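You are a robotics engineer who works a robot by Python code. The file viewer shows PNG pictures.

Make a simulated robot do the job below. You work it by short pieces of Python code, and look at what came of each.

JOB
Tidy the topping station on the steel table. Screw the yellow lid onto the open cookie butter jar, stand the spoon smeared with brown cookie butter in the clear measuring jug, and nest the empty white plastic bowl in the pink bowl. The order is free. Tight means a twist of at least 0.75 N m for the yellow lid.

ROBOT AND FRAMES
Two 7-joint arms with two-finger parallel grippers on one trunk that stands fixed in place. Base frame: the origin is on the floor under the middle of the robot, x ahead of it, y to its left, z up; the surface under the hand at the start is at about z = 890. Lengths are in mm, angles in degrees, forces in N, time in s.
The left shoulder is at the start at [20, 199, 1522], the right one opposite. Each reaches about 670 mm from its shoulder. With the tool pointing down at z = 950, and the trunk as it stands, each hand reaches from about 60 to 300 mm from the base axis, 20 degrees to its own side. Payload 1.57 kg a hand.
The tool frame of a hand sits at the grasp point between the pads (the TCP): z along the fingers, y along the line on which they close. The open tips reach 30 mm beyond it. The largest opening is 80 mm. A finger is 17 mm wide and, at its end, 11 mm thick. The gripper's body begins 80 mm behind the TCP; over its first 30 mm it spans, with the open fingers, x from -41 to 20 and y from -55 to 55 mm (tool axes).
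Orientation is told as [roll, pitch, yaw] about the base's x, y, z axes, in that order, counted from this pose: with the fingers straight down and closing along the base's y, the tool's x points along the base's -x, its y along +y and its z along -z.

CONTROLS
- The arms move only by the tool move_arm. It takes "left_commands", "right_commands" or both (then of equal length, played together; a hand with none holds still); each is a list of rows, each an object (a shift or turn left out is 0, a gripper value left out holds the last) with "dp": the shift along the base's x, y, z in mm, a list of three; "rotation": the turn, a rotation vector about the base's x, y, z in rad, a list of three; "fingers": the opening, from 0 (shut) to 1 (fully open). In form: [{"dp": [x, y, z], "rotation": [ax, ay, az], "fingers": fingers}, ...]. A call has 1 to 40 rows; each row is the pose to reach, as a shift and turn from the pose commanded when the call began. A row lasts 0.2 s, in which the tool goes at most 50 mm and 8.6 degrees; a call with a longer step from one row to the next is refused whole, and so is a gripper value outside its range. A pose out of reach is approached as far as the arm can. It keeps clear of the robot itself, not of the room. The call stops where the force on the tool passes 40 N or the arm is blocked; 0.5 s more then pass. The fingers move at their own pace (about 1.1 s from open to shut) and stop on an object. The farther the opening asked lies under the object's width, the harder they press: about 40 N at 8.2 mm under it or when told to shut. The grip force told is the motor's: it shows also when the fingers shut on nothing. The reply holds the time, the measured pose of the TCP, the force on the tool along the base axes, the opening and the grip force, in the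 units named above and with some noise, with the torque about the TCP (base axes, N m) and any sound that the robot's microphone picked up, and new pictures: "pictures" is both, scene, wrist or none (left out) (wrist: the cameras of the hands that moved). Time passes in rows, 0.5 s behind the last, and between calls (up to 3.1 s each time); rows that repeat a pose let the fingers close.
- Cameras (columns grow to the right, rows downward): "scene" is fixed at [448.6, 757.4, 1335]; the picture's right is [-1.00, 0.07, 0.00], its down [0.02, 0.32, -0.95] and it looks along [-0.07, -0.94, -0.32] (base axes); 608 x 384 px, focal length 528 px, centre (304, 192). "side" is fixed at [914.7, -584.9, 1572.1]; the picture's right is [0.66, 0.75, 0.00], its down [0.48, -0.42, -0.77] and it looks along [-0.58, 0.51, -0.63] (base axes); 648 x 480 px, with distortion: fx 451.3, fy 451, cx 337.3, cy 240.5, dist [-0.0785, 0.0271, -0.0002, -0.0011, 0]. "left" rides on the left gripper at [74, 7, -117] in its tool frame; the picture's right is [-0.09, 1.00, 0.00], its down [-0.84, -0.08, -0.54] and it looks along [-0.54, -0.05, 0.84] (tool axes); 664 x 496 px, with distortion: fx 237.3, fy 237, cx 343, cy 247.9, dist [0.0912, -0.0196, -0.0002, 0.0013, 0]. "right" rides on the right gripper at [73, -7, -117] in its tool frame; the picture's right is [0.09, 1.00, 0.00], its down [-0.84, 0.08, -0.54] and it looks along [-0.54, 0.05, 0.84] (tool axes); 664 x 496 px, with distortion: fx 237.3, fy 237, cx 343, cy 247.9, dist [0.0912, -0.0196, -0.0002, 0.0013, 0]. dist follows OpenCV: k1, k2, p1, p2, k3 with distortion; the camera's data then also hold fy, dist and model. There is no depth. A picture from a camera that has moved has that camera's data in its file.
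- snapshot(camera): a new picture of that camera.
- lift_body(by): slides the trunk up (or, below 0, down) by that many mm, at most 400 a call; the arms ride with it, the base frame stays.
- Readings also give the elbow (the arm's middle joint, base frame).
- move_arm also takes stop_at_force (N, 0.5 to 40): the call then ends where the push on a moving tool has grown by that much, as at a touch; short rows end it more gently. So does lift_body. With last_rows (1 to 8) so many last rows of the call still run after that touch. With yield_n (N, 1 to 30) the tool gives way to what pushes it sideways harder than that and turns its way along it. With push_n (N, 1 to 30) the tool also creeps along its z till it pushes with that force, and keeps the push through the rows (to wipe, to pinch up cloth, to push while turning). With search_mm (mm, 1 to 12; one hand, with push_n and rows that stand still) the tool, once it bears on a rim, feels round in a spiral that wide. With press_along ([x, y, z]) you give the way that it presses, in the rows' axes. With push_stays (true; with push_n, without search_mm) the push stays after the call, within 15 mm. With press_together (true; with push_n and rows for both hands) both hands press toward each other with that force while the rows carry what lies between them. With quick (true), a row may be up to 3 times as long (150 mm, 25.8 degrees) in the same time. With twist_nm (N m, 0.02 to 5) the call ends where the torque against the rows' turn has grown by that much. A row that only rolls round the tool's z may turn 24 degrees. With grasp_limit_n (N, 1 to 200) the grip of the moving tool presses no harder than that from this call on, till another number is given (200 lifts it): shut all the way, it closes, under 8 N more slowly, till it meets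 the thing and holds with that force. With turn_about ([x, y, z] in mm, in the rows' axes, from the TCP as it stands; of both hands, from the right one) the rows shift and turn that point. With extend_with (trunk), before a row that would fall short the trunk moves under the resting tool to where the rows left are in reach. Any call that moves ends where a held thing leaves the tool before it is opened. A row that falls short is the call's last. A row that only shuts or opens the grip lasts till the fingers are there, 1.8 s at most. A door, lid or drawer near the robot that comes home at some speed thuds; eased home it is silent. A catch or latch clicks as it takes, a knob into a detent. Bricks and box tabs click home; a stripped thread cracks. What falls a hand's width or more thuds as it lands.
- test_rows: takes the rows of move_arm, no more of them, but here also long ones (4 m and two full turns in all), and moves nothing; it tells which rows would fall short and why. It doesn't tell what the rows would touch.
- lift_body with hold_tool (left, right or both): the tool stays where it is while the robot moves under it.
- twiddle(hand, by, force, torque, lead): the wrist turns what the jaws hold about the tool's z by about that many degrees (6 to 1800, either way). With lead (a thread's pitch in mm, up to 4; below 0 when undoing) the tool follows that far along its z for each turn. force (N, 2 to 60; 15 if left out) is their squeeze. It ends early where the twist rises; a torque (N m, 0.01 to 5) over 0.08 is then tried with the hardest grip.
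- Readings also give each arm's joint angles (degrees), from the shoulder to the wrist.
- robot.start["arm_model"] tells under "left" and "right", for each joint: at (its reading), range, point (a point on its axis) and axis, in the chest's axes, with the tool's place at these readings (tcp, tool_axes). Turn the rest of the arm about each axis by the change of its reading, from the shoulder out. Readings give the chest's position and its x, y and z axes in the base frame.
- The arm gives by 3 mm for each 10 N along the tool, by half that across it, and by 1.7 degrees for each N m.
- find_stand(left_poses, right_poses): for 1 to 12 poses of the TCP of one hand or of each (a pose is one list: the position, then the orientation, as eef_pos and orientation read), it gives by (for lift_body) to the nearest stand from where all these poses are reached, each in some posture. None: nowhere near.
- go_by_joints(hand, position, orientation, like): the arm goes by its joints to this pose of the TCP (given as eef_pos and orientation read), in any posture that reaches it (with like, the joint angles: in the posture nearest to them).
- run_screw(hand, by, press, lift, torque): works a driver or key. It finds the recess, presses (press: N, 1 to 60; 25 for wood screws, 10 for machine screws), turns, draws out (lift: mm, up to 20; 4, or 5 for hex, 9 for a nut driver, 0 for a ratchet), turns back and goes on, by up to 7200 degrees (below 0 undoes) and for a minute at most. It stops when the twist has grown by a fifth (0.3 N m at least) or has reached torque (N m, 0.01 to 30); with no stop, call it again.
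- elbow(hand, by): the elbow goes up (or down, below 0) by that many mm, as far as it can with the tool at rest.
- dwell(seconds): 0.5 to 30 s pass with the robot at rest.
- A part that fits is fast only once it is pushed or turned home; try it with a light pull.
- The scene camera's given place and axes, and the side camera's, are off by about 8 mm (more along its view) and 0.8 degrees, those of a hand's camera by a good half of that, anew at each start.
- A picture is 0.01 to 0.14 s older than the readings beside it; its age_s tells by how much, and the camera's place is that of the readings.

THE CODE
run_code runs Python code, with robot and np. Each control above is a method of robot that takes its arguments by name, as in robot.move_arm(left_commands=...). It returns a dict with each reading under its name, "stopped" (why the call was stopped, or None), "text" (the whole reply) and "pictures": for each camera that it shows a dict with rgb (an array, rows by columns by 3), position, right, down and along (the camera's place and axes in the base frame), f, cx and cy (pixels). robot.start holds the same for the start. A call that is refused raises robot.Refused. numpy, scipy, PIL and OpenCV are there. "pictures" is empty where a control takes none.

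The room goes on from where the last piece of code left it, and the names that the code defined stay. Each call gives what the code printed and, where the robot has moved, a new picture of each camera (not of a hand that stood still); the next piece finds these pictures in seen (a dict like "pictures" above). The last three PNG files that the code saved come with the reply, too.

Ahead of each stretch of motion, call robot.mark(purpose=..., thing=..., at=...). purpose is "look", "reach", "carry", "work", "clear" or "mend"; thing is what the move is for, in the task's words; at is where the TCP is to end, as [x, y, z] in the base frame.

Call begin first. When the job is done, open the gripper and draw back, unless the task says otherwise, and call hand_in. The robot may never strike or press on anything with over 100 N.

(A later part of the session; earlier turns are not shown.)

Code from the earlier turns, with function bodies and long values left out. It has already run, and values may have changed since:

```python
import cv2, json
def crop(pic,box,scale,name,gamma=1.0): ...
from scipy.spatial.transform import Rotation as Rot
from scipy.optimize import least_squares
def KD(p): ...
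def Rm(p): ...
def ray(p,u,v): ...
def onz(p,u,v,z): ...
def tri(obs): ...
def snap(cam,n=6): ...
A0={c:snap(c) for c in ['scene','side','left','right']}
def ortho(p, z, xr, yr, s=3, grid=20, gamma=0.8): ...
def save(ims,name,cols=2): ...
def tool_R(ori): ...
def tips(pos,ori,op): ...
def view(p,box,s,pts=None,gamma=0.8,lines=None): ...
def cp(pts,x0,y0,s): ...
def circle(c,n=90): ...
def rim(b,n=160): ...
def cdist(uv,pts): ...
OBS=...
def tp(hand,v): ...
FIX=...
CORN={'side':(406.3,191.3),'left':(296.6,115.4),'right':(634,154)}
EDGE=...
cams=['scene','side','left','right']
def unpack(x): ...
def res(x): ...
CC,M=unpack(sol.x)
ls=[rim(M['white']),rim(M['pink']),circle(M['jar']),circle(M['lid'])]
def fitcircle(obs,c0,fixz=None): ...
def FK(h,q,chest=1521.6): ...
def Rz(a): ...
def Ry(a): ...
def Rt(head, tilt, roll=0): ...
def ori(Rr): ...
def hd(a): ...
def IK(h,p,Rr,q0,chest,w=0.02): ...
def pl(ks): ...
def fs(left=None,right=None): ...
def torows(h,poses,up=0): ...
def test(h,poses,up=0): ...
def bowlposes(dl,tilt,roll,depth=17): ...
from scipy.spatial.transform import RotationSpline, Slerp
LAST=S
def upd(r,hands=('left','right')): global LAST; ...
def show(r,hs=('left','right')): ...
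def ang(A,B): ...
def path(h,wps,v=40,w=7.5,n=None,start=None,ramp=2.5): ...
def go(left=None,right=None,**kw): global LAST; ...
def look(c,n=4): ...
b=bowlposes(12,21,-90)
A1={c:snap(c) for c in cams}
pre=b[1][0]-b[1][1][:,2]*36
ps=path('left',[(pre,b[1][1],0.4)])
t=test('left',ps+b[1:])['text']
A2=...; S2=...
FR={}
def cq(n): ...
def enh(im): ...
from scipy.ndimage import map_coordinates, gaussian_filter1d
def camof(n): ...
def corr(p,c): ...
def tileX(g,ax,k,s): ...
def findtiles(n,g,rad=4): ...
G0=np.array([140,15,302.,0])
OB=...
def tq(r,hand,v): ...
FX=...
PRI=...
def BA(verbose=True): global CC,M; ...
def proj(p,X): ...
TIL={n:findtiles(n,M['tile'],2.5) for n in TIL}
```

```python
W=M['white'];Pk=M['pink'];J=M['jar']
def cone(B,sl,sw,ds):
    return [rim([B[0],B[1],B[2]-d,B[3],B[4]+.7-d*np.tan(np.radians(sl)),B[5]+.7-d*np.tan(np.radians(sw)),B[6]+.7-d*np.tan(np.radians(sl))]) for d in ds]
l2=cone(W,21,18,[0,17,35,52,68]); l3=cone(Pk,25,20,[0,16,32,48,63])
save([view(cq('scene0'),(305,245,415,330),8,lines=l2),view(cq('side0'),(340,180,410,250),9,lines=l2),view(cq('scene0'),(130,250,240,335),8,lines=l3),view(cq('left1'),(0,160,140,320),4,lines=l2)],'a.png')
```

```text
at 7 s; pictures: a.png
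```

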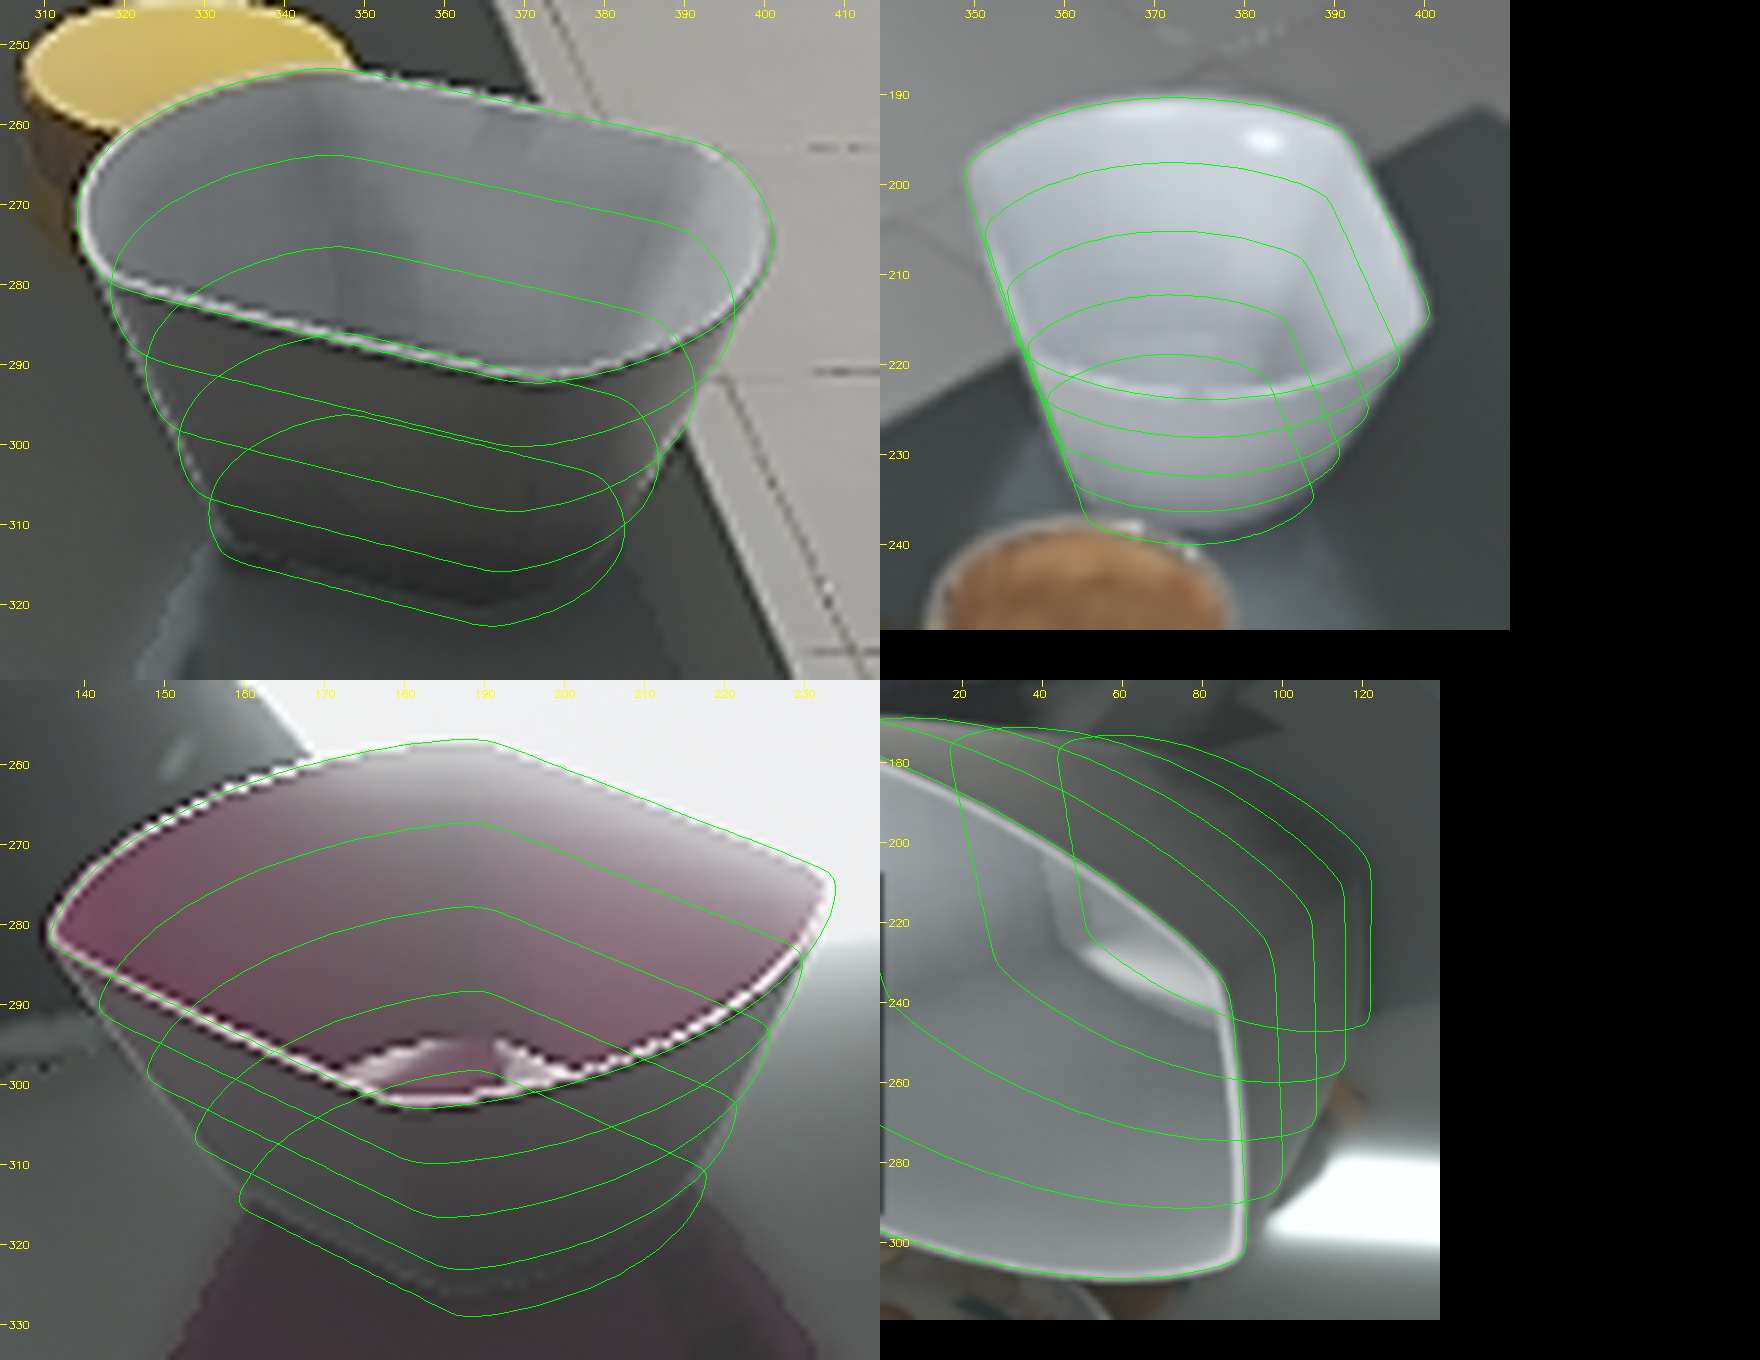

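```python
def fl(p): return [float(v) for v in p]
b=bowlposes(12,20.5,-90,depth=18)
gw,Rw=b[1]; gw=gw+0.6*hd(W[3]+12)
robot.mark(purpose='reach',thing='empty white plastic bowl',at=fl(gw))
ps=path('left',[(gw,Rw,0.4)],v=16)+[(gw,Rw,0.0)]
t=test('left',ps+b[2:])['text'];print(len(ps),t)
r=go(left=ps,grasp_limit_n=25)
print(r['text'])
Lc=look('left'); save([view(Lc,(250,60,600,330),3,lines=[rim(W)]),view(look('scene'),(300,220,440,330),6,lines=[rim(W)])],'a.png')
```

```text
6 every row is in reach
left err [ 1.06 -1.54  0.25] 0.93
t 10.7 stopped None chest [-0.3, 0.0, 1297.2]
left [248.6, 79.9, 968.8] [21.4, -0.2, -109.6] F [1.1, 0.1, 3.6] T [-0.15, -0.35, -0.05] op 2.9 23.8 q [38.9, 38.2, -79.0, 135.2, 26.4, -92.3, -23.3] el [151.7, 330.1, 1142.7]
left joints allow a turn about the tool's z of [190.0, -230.0]
time_s: 10.7
left_eef_pos: [248.6, 79.9, 968.8]
left_orientation: [21.4, -0.2, -109.6]
left_wrist_force: [1.1, 0.1, 3.6]
left_wrist_torque: [-0.15, -0.35, -0.05]
left_opening: 2.9
left_finger_force: 23.8
left_joint angles: [38.9, 38.2, -79.0, 135.2, 26.4, -92.3, -23.3]
left_elbow: [151.7, 330.1, 1142.7]
right_eef_pos: [270.7, -221.3, 989.4]
right_orientation: [0.0, 0.0, -0.1]
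right_wrist_force: [0.1, -0.4, 0.6]
right_wrist_torque: [0.01, -0.02, 0.01]
right_opening: 80.1
right_finger_force: 0.1
right_joint angles: [20.7, 44.4, -29.0, 122.0, 52.5, -110.4, 45.1]
right_elbow: [105.7, -355.8, 1138.2]
left joints allow a turn about the tool's z of: [190.0, -230.0]
trunk travel left (down, up): [-672.0, 568.0]
chest position: [-0.3, 0.0, 1297.2]
chest axes: [[1.0, 0.0, 0.0004], [0.0, 1.0, 0.0], [-0.0004, 0.0, 1.0]]
at 11 s; pictures: scene, left, side
```

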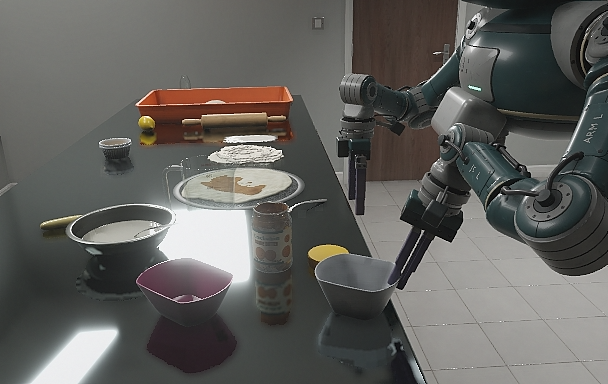

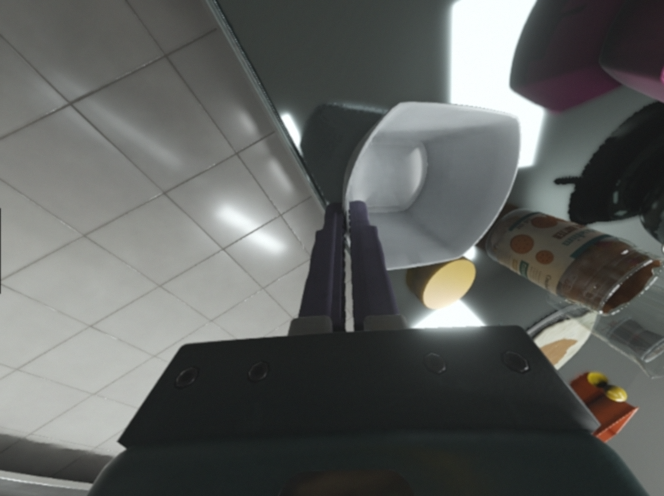

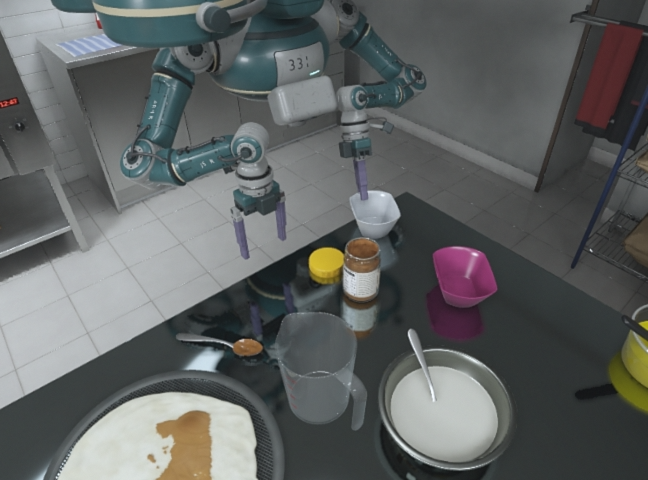

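```python
gp,Rp=b[4]
robot.mark(purpose='carry',thing='empty white plastic bowl',at=fl(gp))
ps=path('left',[(gw+[14,0,40],Rw),(gw+[110,-3,88],Rt(W[3]+12-5,20.5,-90)),(gp+[0,0,72],Rp)],v=32)
t=test('left',ps+[(gp,Rp)])['text'];print(len(ps),t)
if t.startswith('every'):
    r=go(left=ps); S3=r
    for c in('scene','side','left'): FR[c+'3']=snap(c)
    def moved(X,p0,R0,r,h): return (X-p0)@R0@tool_R(r[h+'_orientation']).T+r[h+'_eef_pos']
    wl=[moved(x,gw,Rw,r,'left') for x in cone(W,22,20,[0,68])]+[rim(Pk)]
    save([view(cq('left3'),(290,60,580,330),4,lines=wl)],'a.png',1)
    save([view(cq('scene3'),(110,180,270,335),6,lines=wl),view(cq('side3'),(420,190,530,320),7,lines=wl)],'b.png')
```

```text
12 every row is in reach
left err [-0.47 -0.76 -0.45] 0.11
t 13.6 stopped None chest [-0.7, 0.0, 1297.3]
left [521.0, 76.2, 1052.1] [20.5, -0.1, -119.5] F [0.2, -0.1, -0.2] T [0.05, 0.05, -0.03] op 2.8 23.4 q [74.1, 6.8, -61.8, 42.3, 59.8, -74.3, -89.3] el [253.9, 202.0, 1245.0]
left joints allow a turn about the tool's z of [80.0, -270.0]
at 14 s; pictures: scene, left, side, a.png, b.png
```

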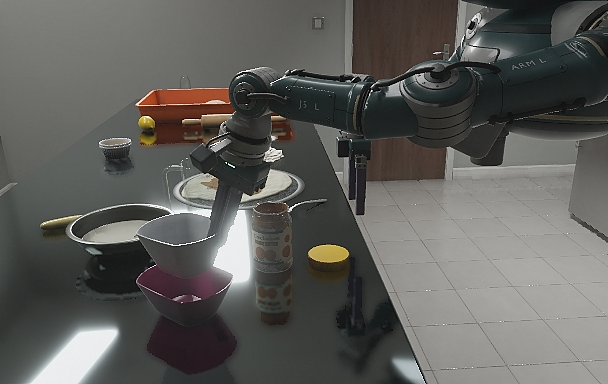

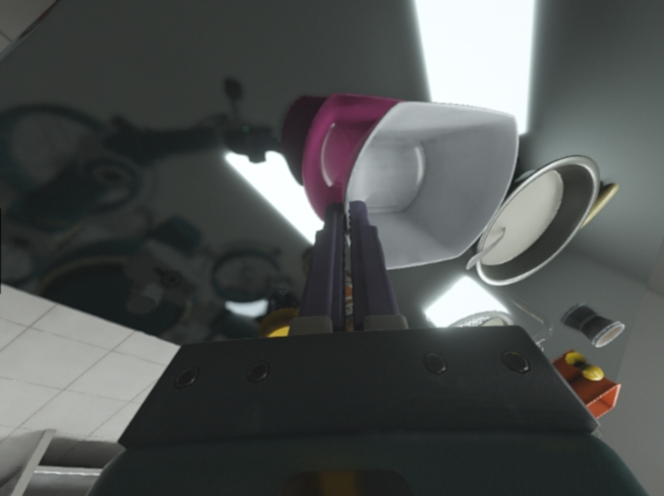

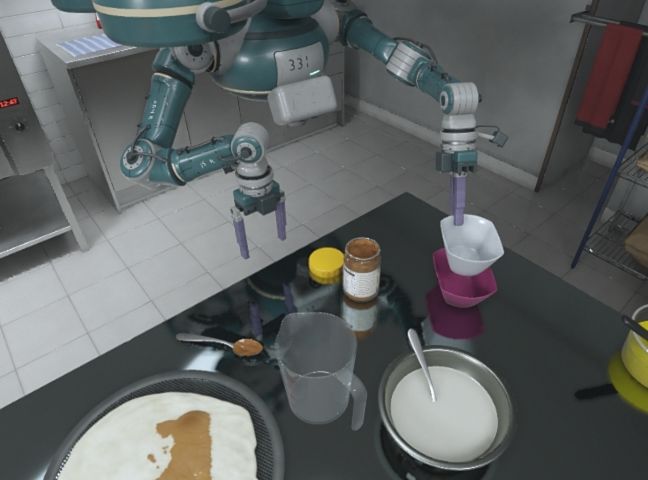

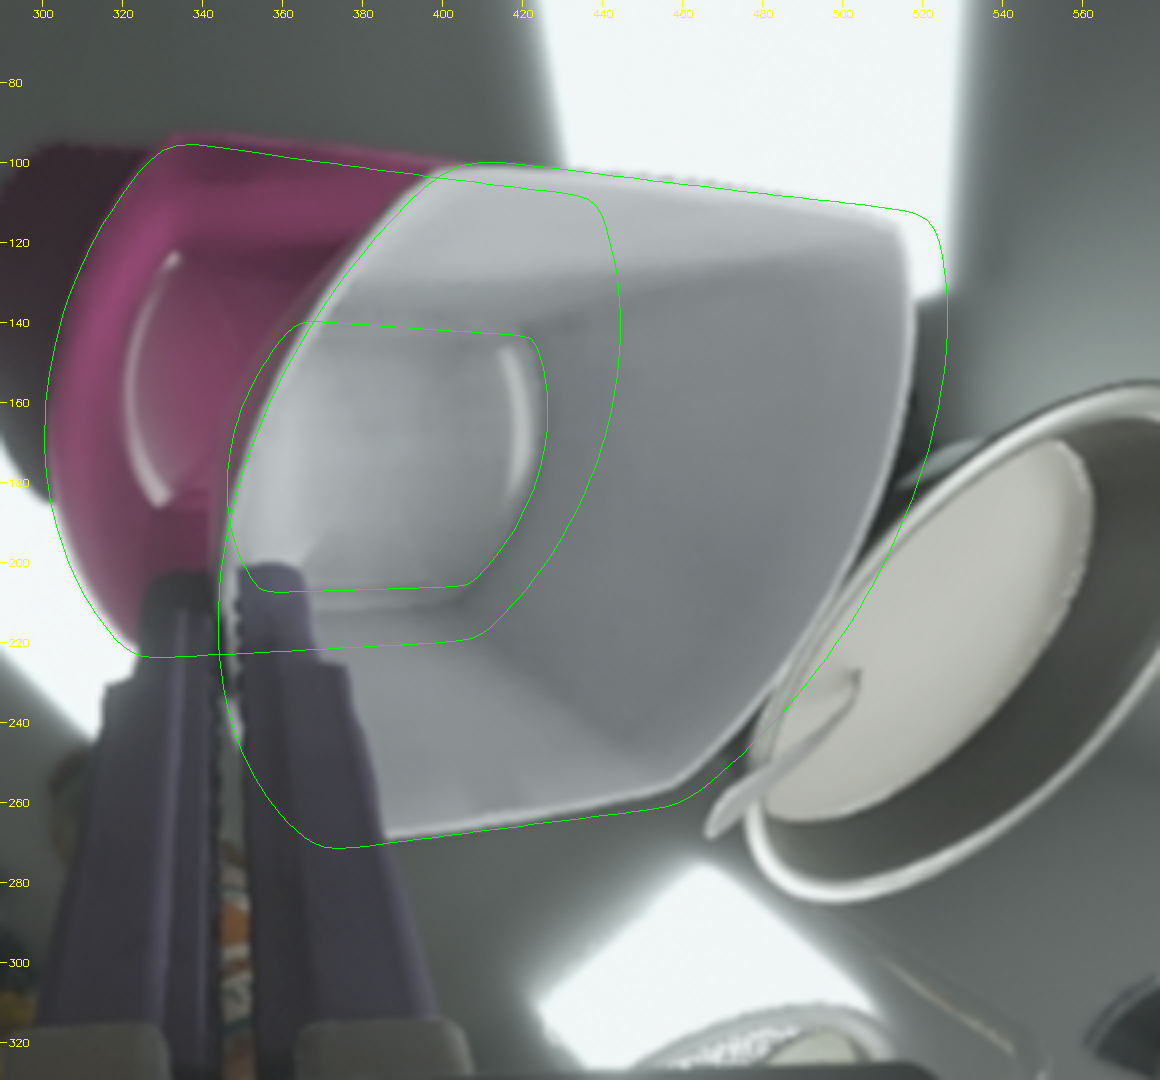

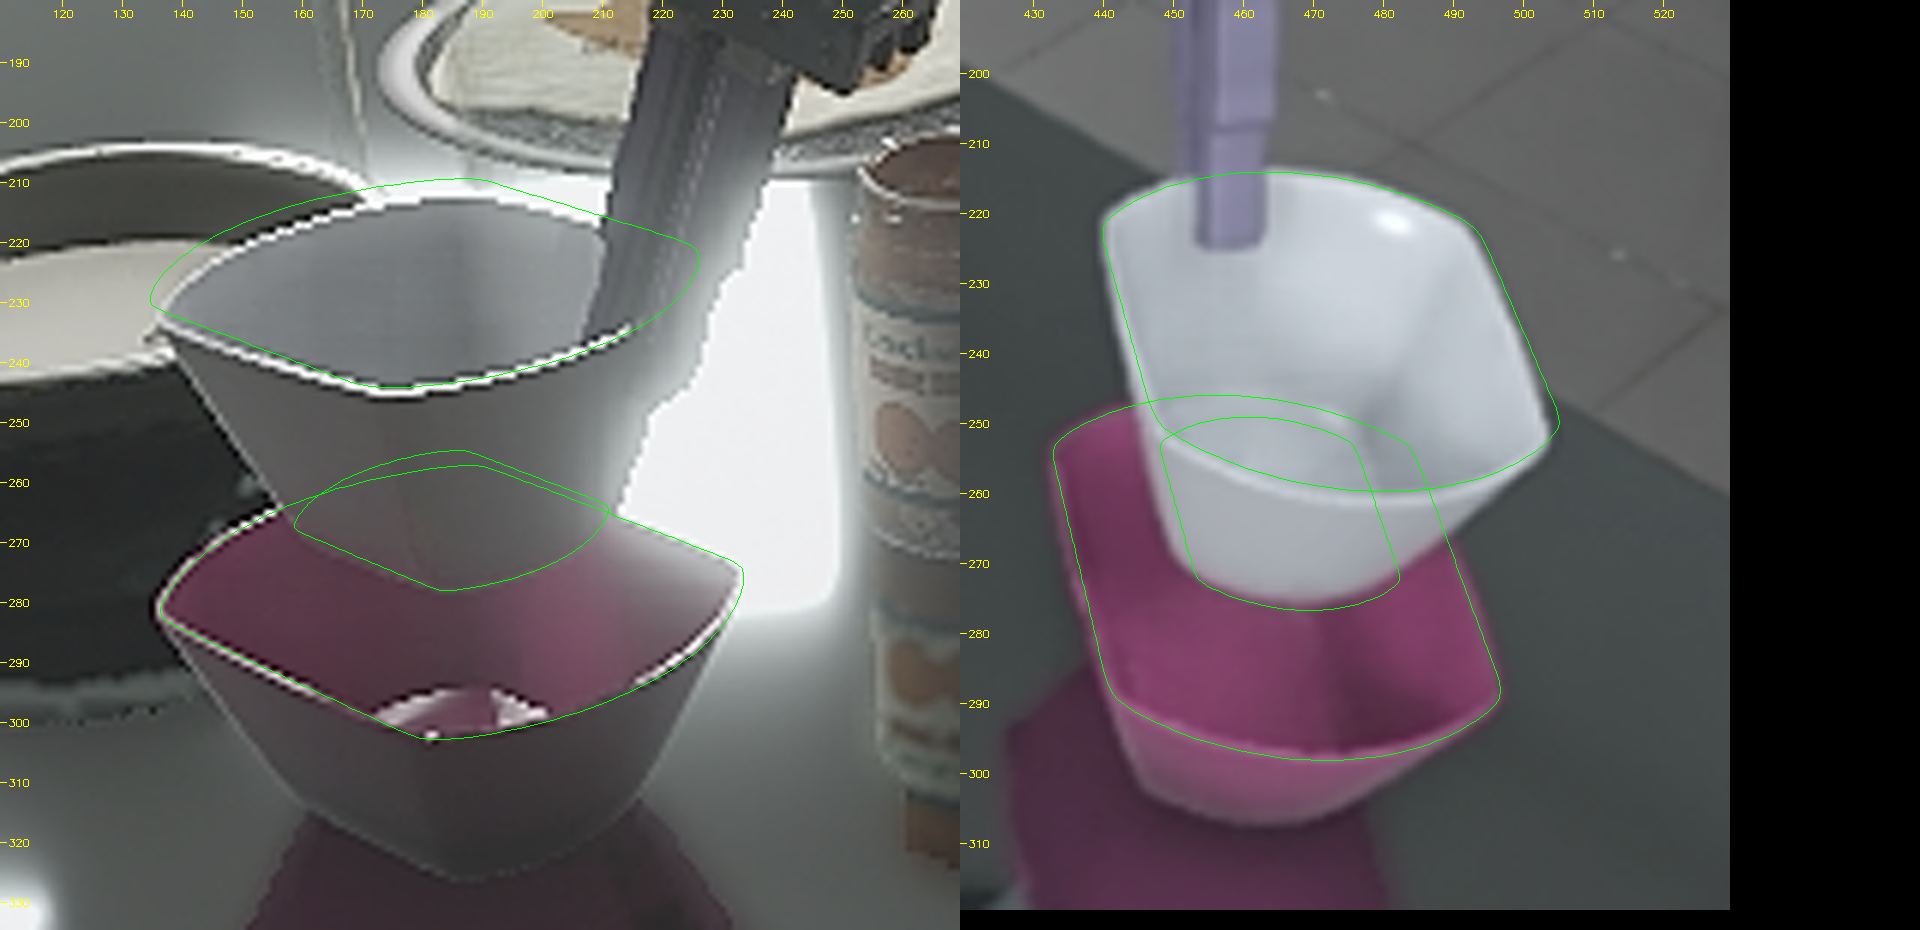

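```python
hp=Pk[3]+12
Rp2=Rt(hp,22.7,-90)
gp2=np.r_[Pk[:2],973.0]-(67.0-1.5)*hd(hp)+1.2*hd(hp+90)+Rp2[:,2]*(18-30)
robot.mark(purpose='carry',thing='empty white plastic bowl',at=fl(gp2))
ps=path('left',[(gp2+[0,0,35],Rp2),(gp2,Rp2)],v=14)
t=test('left',ps)['text'];print(len(ps),t)
if t.startswith('every'):
    r=go(left=ps)
    save([view(look('left'),(280,60,560,300),3,lines=[rim(Pk)]),view(look('scene'),(120,220,270,335),6,lines=[rim(Pk)]),view(look('side'),(420,220,520,320),7,lines=[rim(Pk)])],'b.png')
```

```text
7 every row is in reach
left err [-2.09 -1.58 -1.17] 0.27
t 15.3 stopped None chest [-0.7, 0.0, 1297.3]
left [520.9, 75.9, 982.9] [22.8, 0.2, -119.6] F [0.2, -0.1, -0.8] T [0.04, 0.09, 0.02] op 2.8 24.0 q [66.6, 4.0, -62.2, 34.0, 57.4, -61.4, -94.1] el [243.4, 192.5, 1211.6]
left joints allow a turn about the tool's z of [80.0, -280.0]
at 15 s; pictures: scene, left, side, b.png
```

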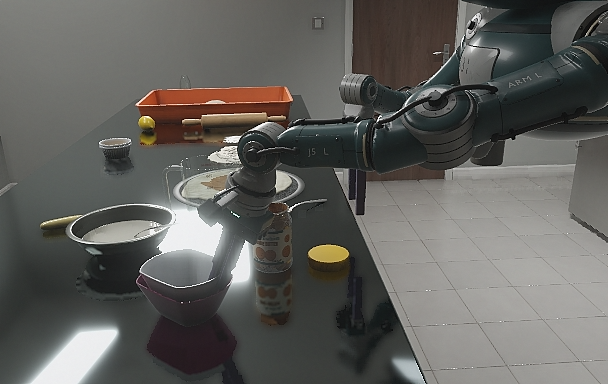

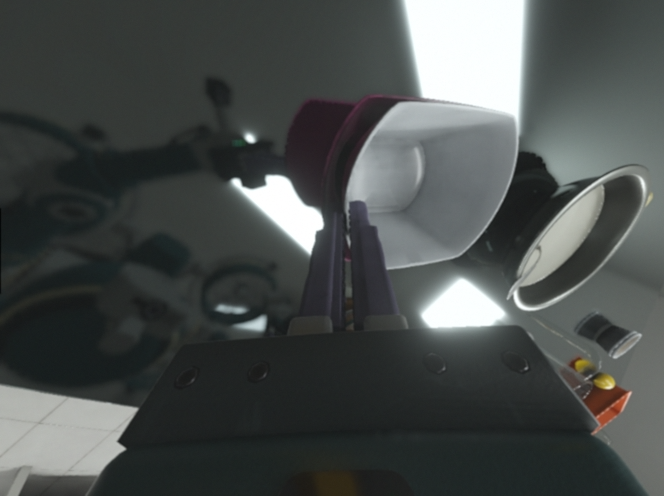

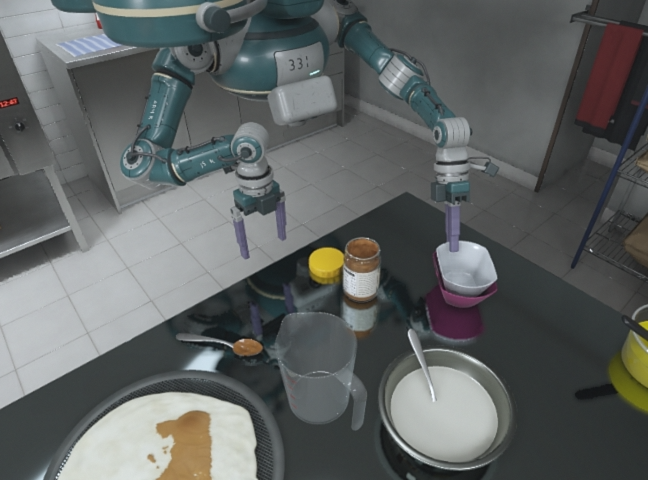

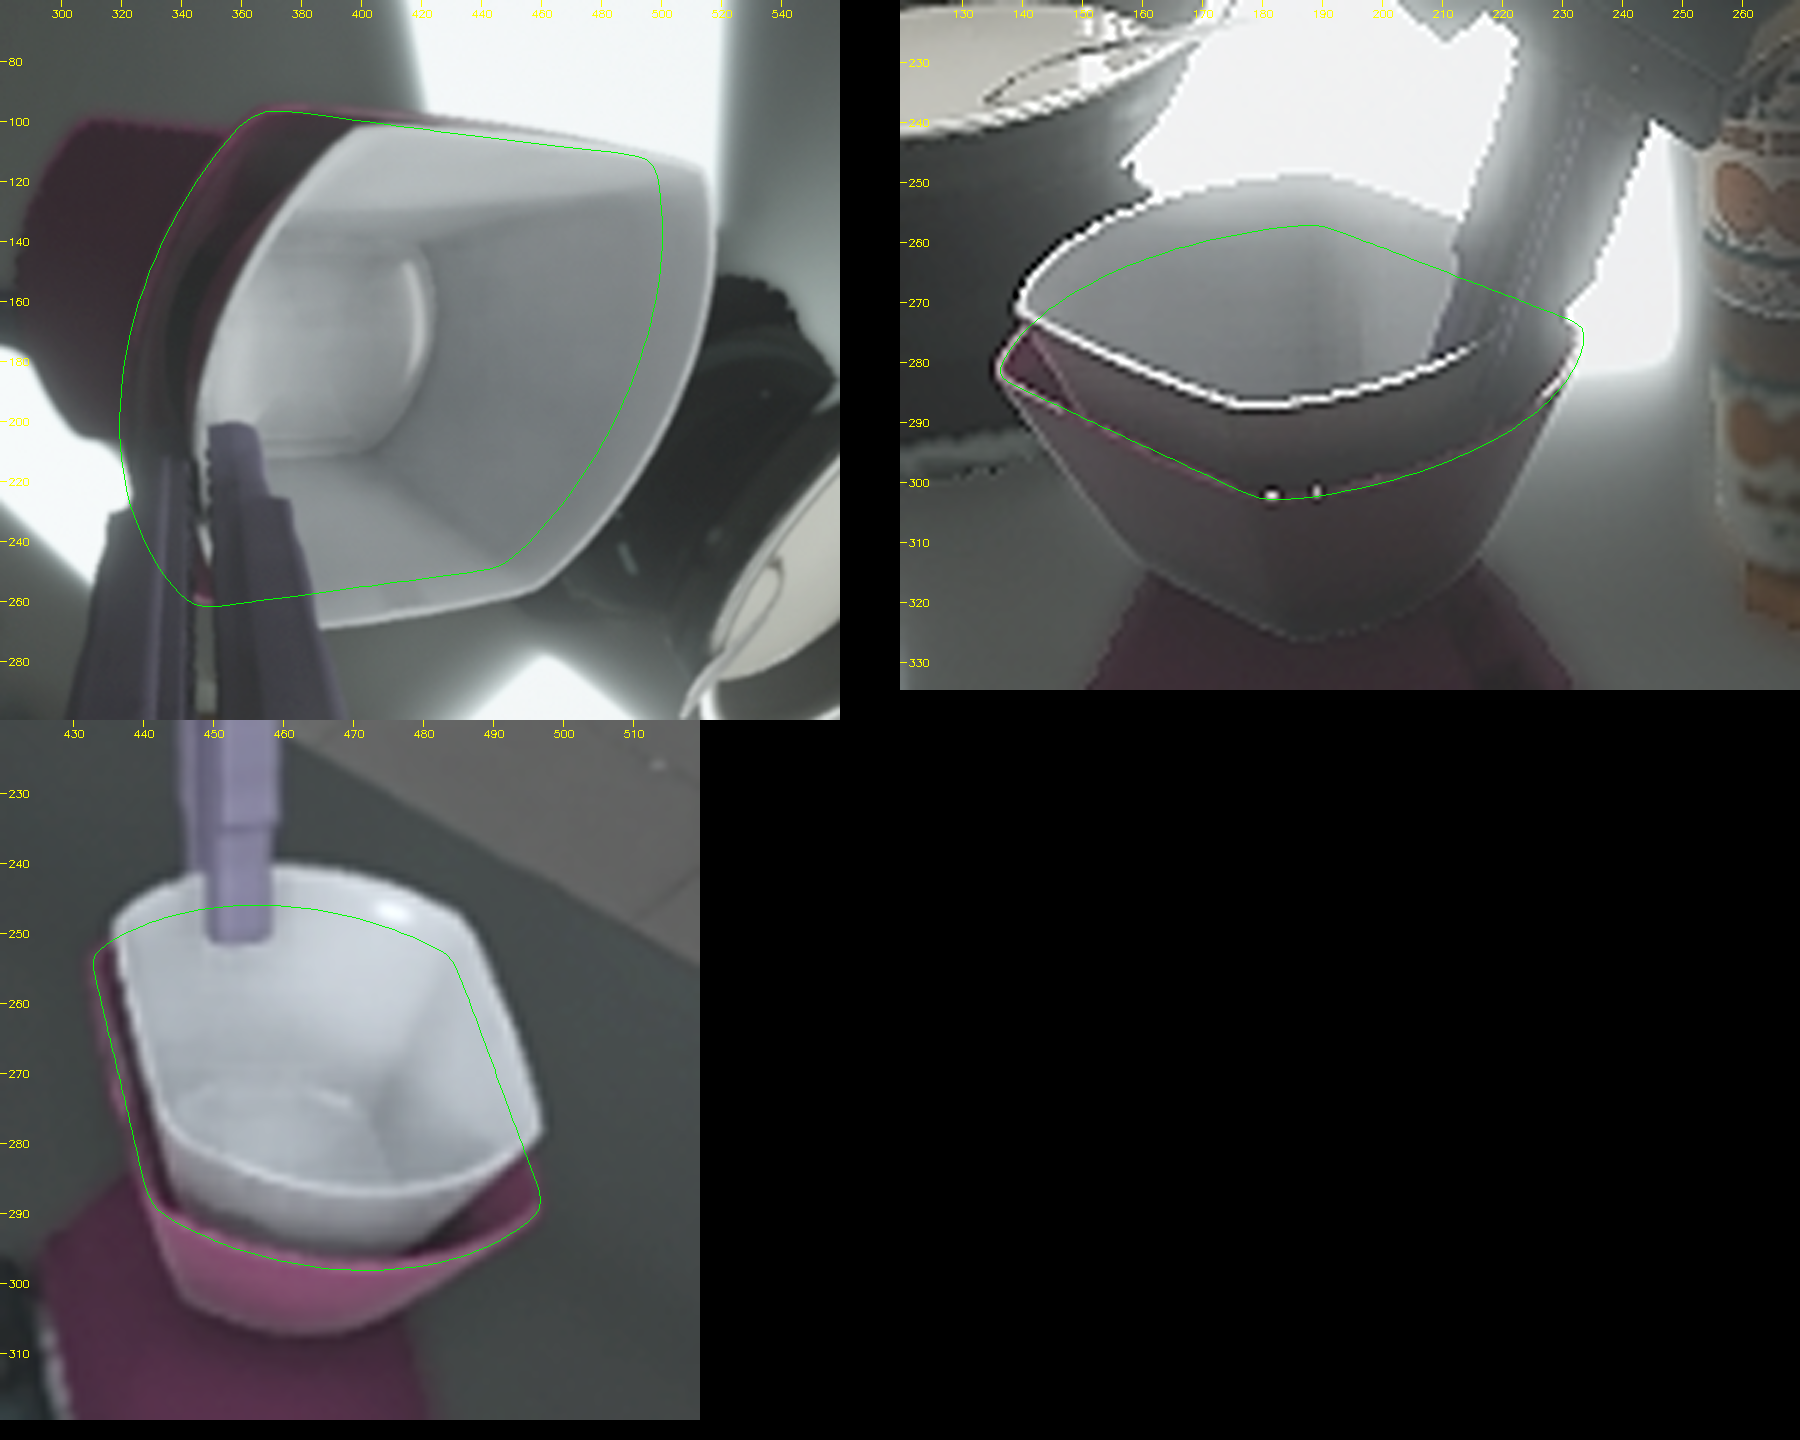

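```python
up=gp2-Rp2[:,2]*42
robot.mark(purpose='clear',thing='empty white plastic bowl',at=fl(up))
ps=[(gp2,Rp2,0.17)]+path('left',[(up,Rp2,0.17)],v=18)
r=go(left=ps)
nest=[rim(Pk),rim([Pk[0],Pk[1],960,Pk[3],*W[4:]])]
save([view(look('left'),(280,60,560,300),3,lines=nest),view(look('scene'),(120,220,270,335),6,lines=nest),view(look('side'),(420,220,520,320),7,lines=nest)],'b.png')
```

```text
left err [-0.18 -1.85 -0.82] 0.2
t 17.4 stopped None chest [-0.6, 0.0, 1297.3]
left [508.7, 83.6, 1022.0] [22.8, 0.1, -119.6] F [0.0, 0.2, 0.2] T [0.0, -0.02, 0.0] op 13.6 0.0 q [66.5, 13.5, -61.8, 55.3, 56.3, -71.2, -84.4] el [242.1, 231.8, 1213.7]
left joints allow a turn about the tool's z of [90.0, -290.0]
at 17 s; pictures: scene, left, side, b.png
```

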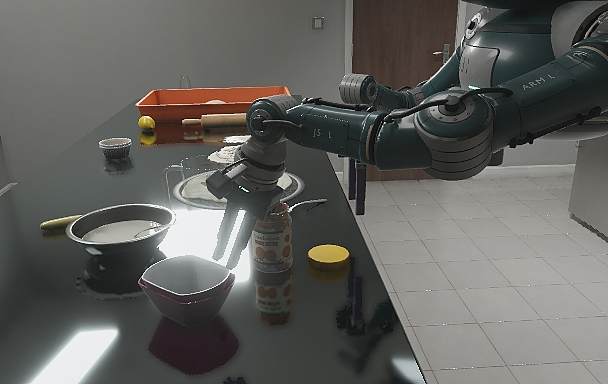

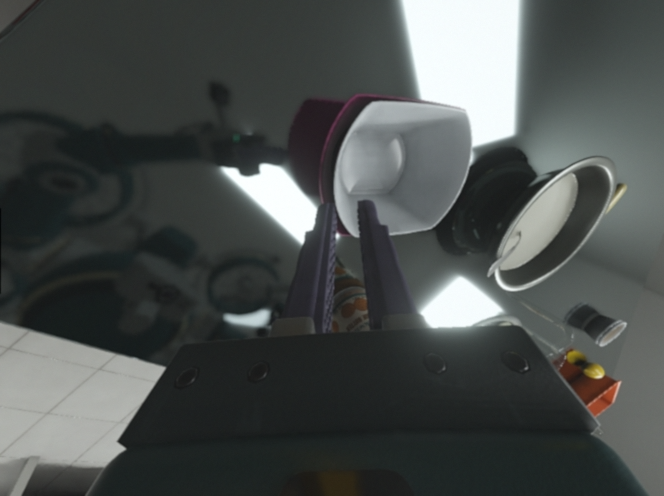

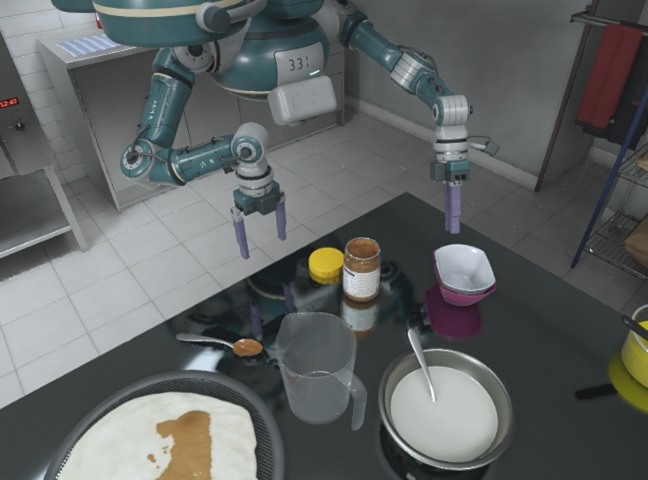

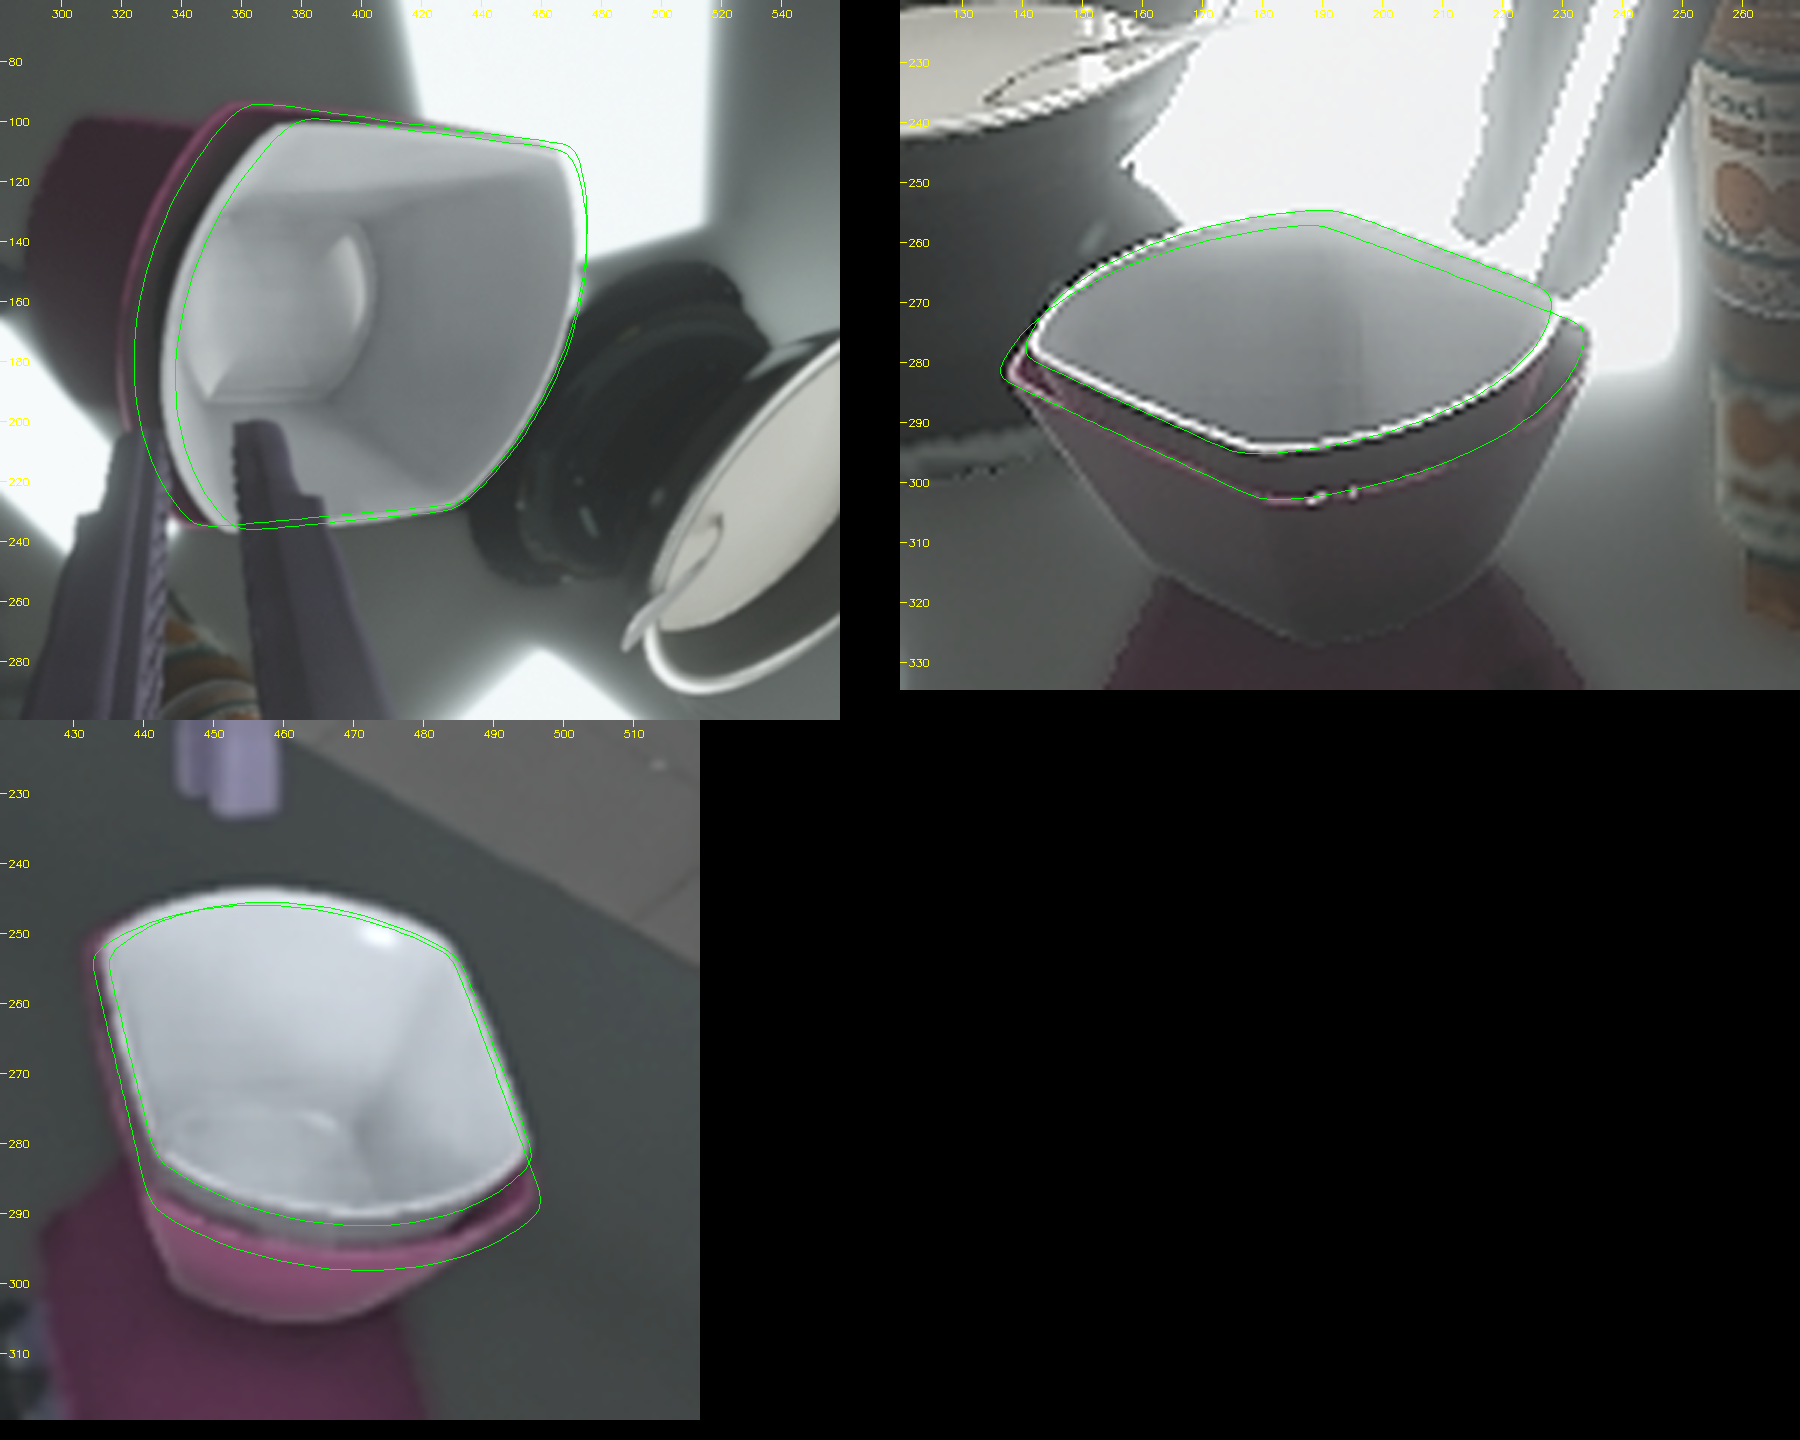

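```python
sc,sd,L,R=[cq(c+'0') for c in cams]; R1=cq('right1')
E,e=tri([(sc,326.3,199.2),(sd,175.5,336),(R,205.3,150.3),(R1,78.5,197)]);print(E,e)
N,e=tri([(sc,288.5,210.5),(sd,233,346.7),(R,255,209)]);print(N,e)
Tp,e=tri([(sd,262,347.3),(L,21.5,243.5)]);print(Tp,e)
sh=np.degrees(np.arctan2(*(N-E)[[1,0]]));print(sh)
def onplane(p,u,v,X0,n):
    o,d=ray(p,u,v); return o+d*((X0-o)@n)/(d@n)
for p,uvs in[(sc,[(320,199.8),(314,200.5),(308,201.3),(302,202.6),(297,204),(293,206.3)]),(sd,[(185,336.3),(195,337),(205,338),(215,340),(225,342.7),(233,346.7),(247,347),(262,347.3)])]:
    print([(round((X-E)@hd(sh)),round(X[2],1)) for X in[onplane(p,u,v,E,hd(sh+90)) for u,v in uvs]])
save([view(R1,(60,180,230,310),7,[E,N,Tp],gamma=1.0)],'a.png',1)
Rs=Rt(sh,22); gs=np.r_[E[:2],893]+42*hd(sh)-30*Rs[:,2]
pre=gs+[0,0,32]-8*hd(sh)
ps=path('right',[(pre,Rs,0.42)])
JG=np.array([577.5,-329.5,895])
for hj in(-13,-5,-22):
  for lean in (10,16):
    Rj=Rt(hj,90-22-lean,180); gj=JG+130*(np.array([0,0,1])*np.cos(np.radians(lean))+hd(hj)*np.sin(np.radians(lean)))-30*Rj[:,2]
    mid=Slerp([0,1],Rot.from_matrix([Rs,Rj]))(.5).as_matrix()
    print(hj,lean,ang(Rs,Rj),test('right',ps+[(gs,Rs),(gs+[0,0,60],Rs),((gs+gj)/2+[-30,0,190],mid),(gj+[0,0,170],Rj),(gj,Rj)])['text'])
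```

```text
[ 303.4  -454.11  891.54] [0.62 0.26 1.06 0.79]
[ 400.81 -384.39  893.92] [1.7  2.26 0.81]
[ 442.69 -349.27  905.57] [0.28 0.28]
35.59257238250149
[(21, np.float64(895.4)), (40, np.float64(898.4)), (60, np.float64(901.1)), (79, np.float64(902.5)), (95, np.float64(902.8)), (107, np.float64(900.0))]
[(21, np.float64(896.6)), (43, np.float64(901.1)), (64, np.float64(904.5)), (84, np.float64(904.7)), (103, np.float64(902.8)), (118, np.float64(895.4)), (147, np.float64(903.4)), (176, np.float64(911.8))]
-13 10 143.25506523581814 every row is in reach
-13 16 141.63201396517485 every row is in reach
-5 10 149.18033543161627 every row is in reach
-5 16 147.83435689264826 every row is in reach
-22 10 136.6919346949467 every row is in reach
-22 16 134.74973744157225 every row is in reach
at 17 s; pictures: scene, side, a.png
```

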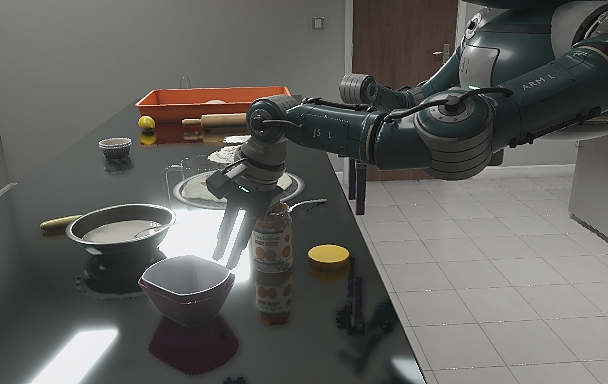

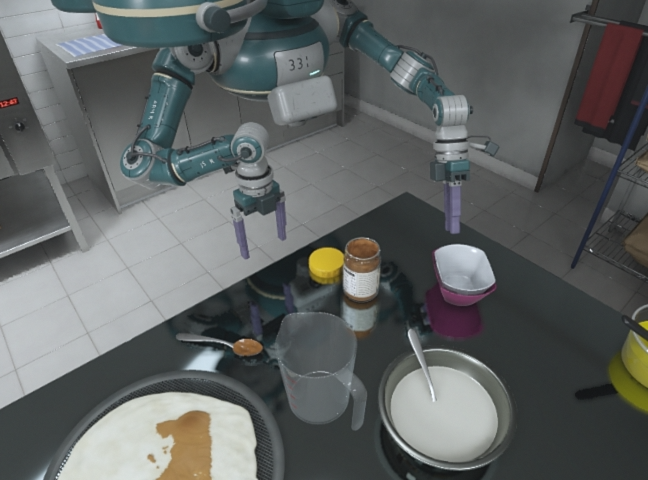

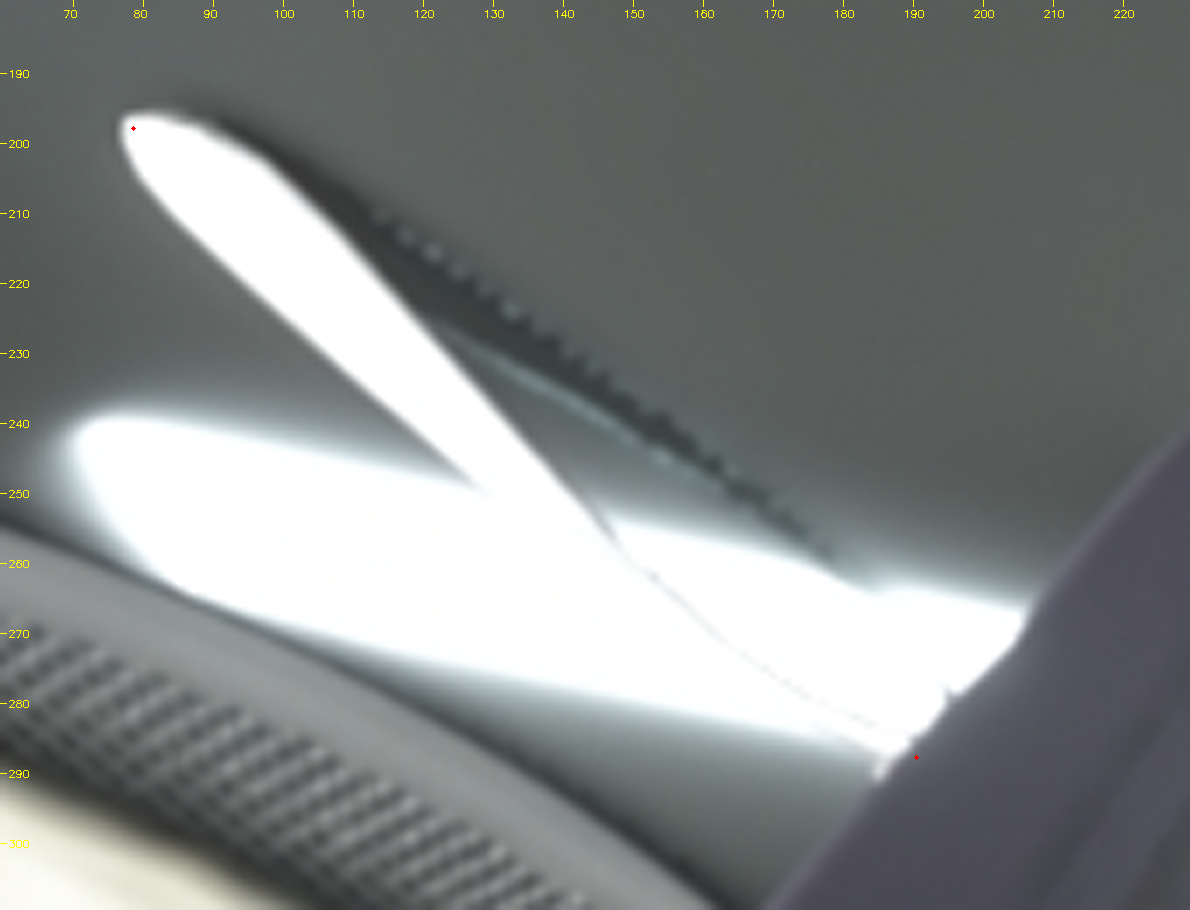

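```python
upd(LAST,['right'])
sh=36.3
Rs=Rt(sh,26); gs=np.r_[E[:2],894]+42*hd(sh)-30*Rs[:,2]
pre=gs+[0,0,26]-6*hd(sh)
robot.mark(purpose='reach',thing='spoon smeared with brown cookie butter',at=fl(gs))
ps=path('right',[(pre+[-12,40,18],Rt(sh-6,22),0.42),(pre,Rs,0.42)],v=36)
t=test('right',ps+[(gs,Rs)])['text'];print(len(ps),t)
if t.startswith('every'):
    r=go(right=ps); S4=r
    for c in('scene','side','right'): FR[c+'4']=snap(c)
    T=tips(r['right_eef_pos'],r['right_orientation'],r['right_opening'])
    save([view(cq('right4'),(260,130,430,330),5,np.r_[T,[E,N,Tp,gs+30*Rs[:,2]]]),view(cq('side4'),(150,280,280,380),7,np.r_[T,[E,N,Tp]])],'a.png')
```

```text
9 every row is in reach
right err [-0.21 -0.82 -1.36] 0.15
t 19.7 stopped None chest [-0.5, -0.6, 1297.1]
right [321.6, -441.4, 945.6] [-0.1, -25.9, 36.4] F [-0.3, 0.6, 0.6] T [0.0, -0.01, 0.0] op 33.8 0.1 q [1.6, 65.6, -7.8, 70.1, 91.5, -62.0, -60.1] el [47.6, -415.5, 1195.9]
right joints allow a turn about the tool's z of [230.0, -110.0]
at 20 s; pictures: scene, right, side, a.png
```

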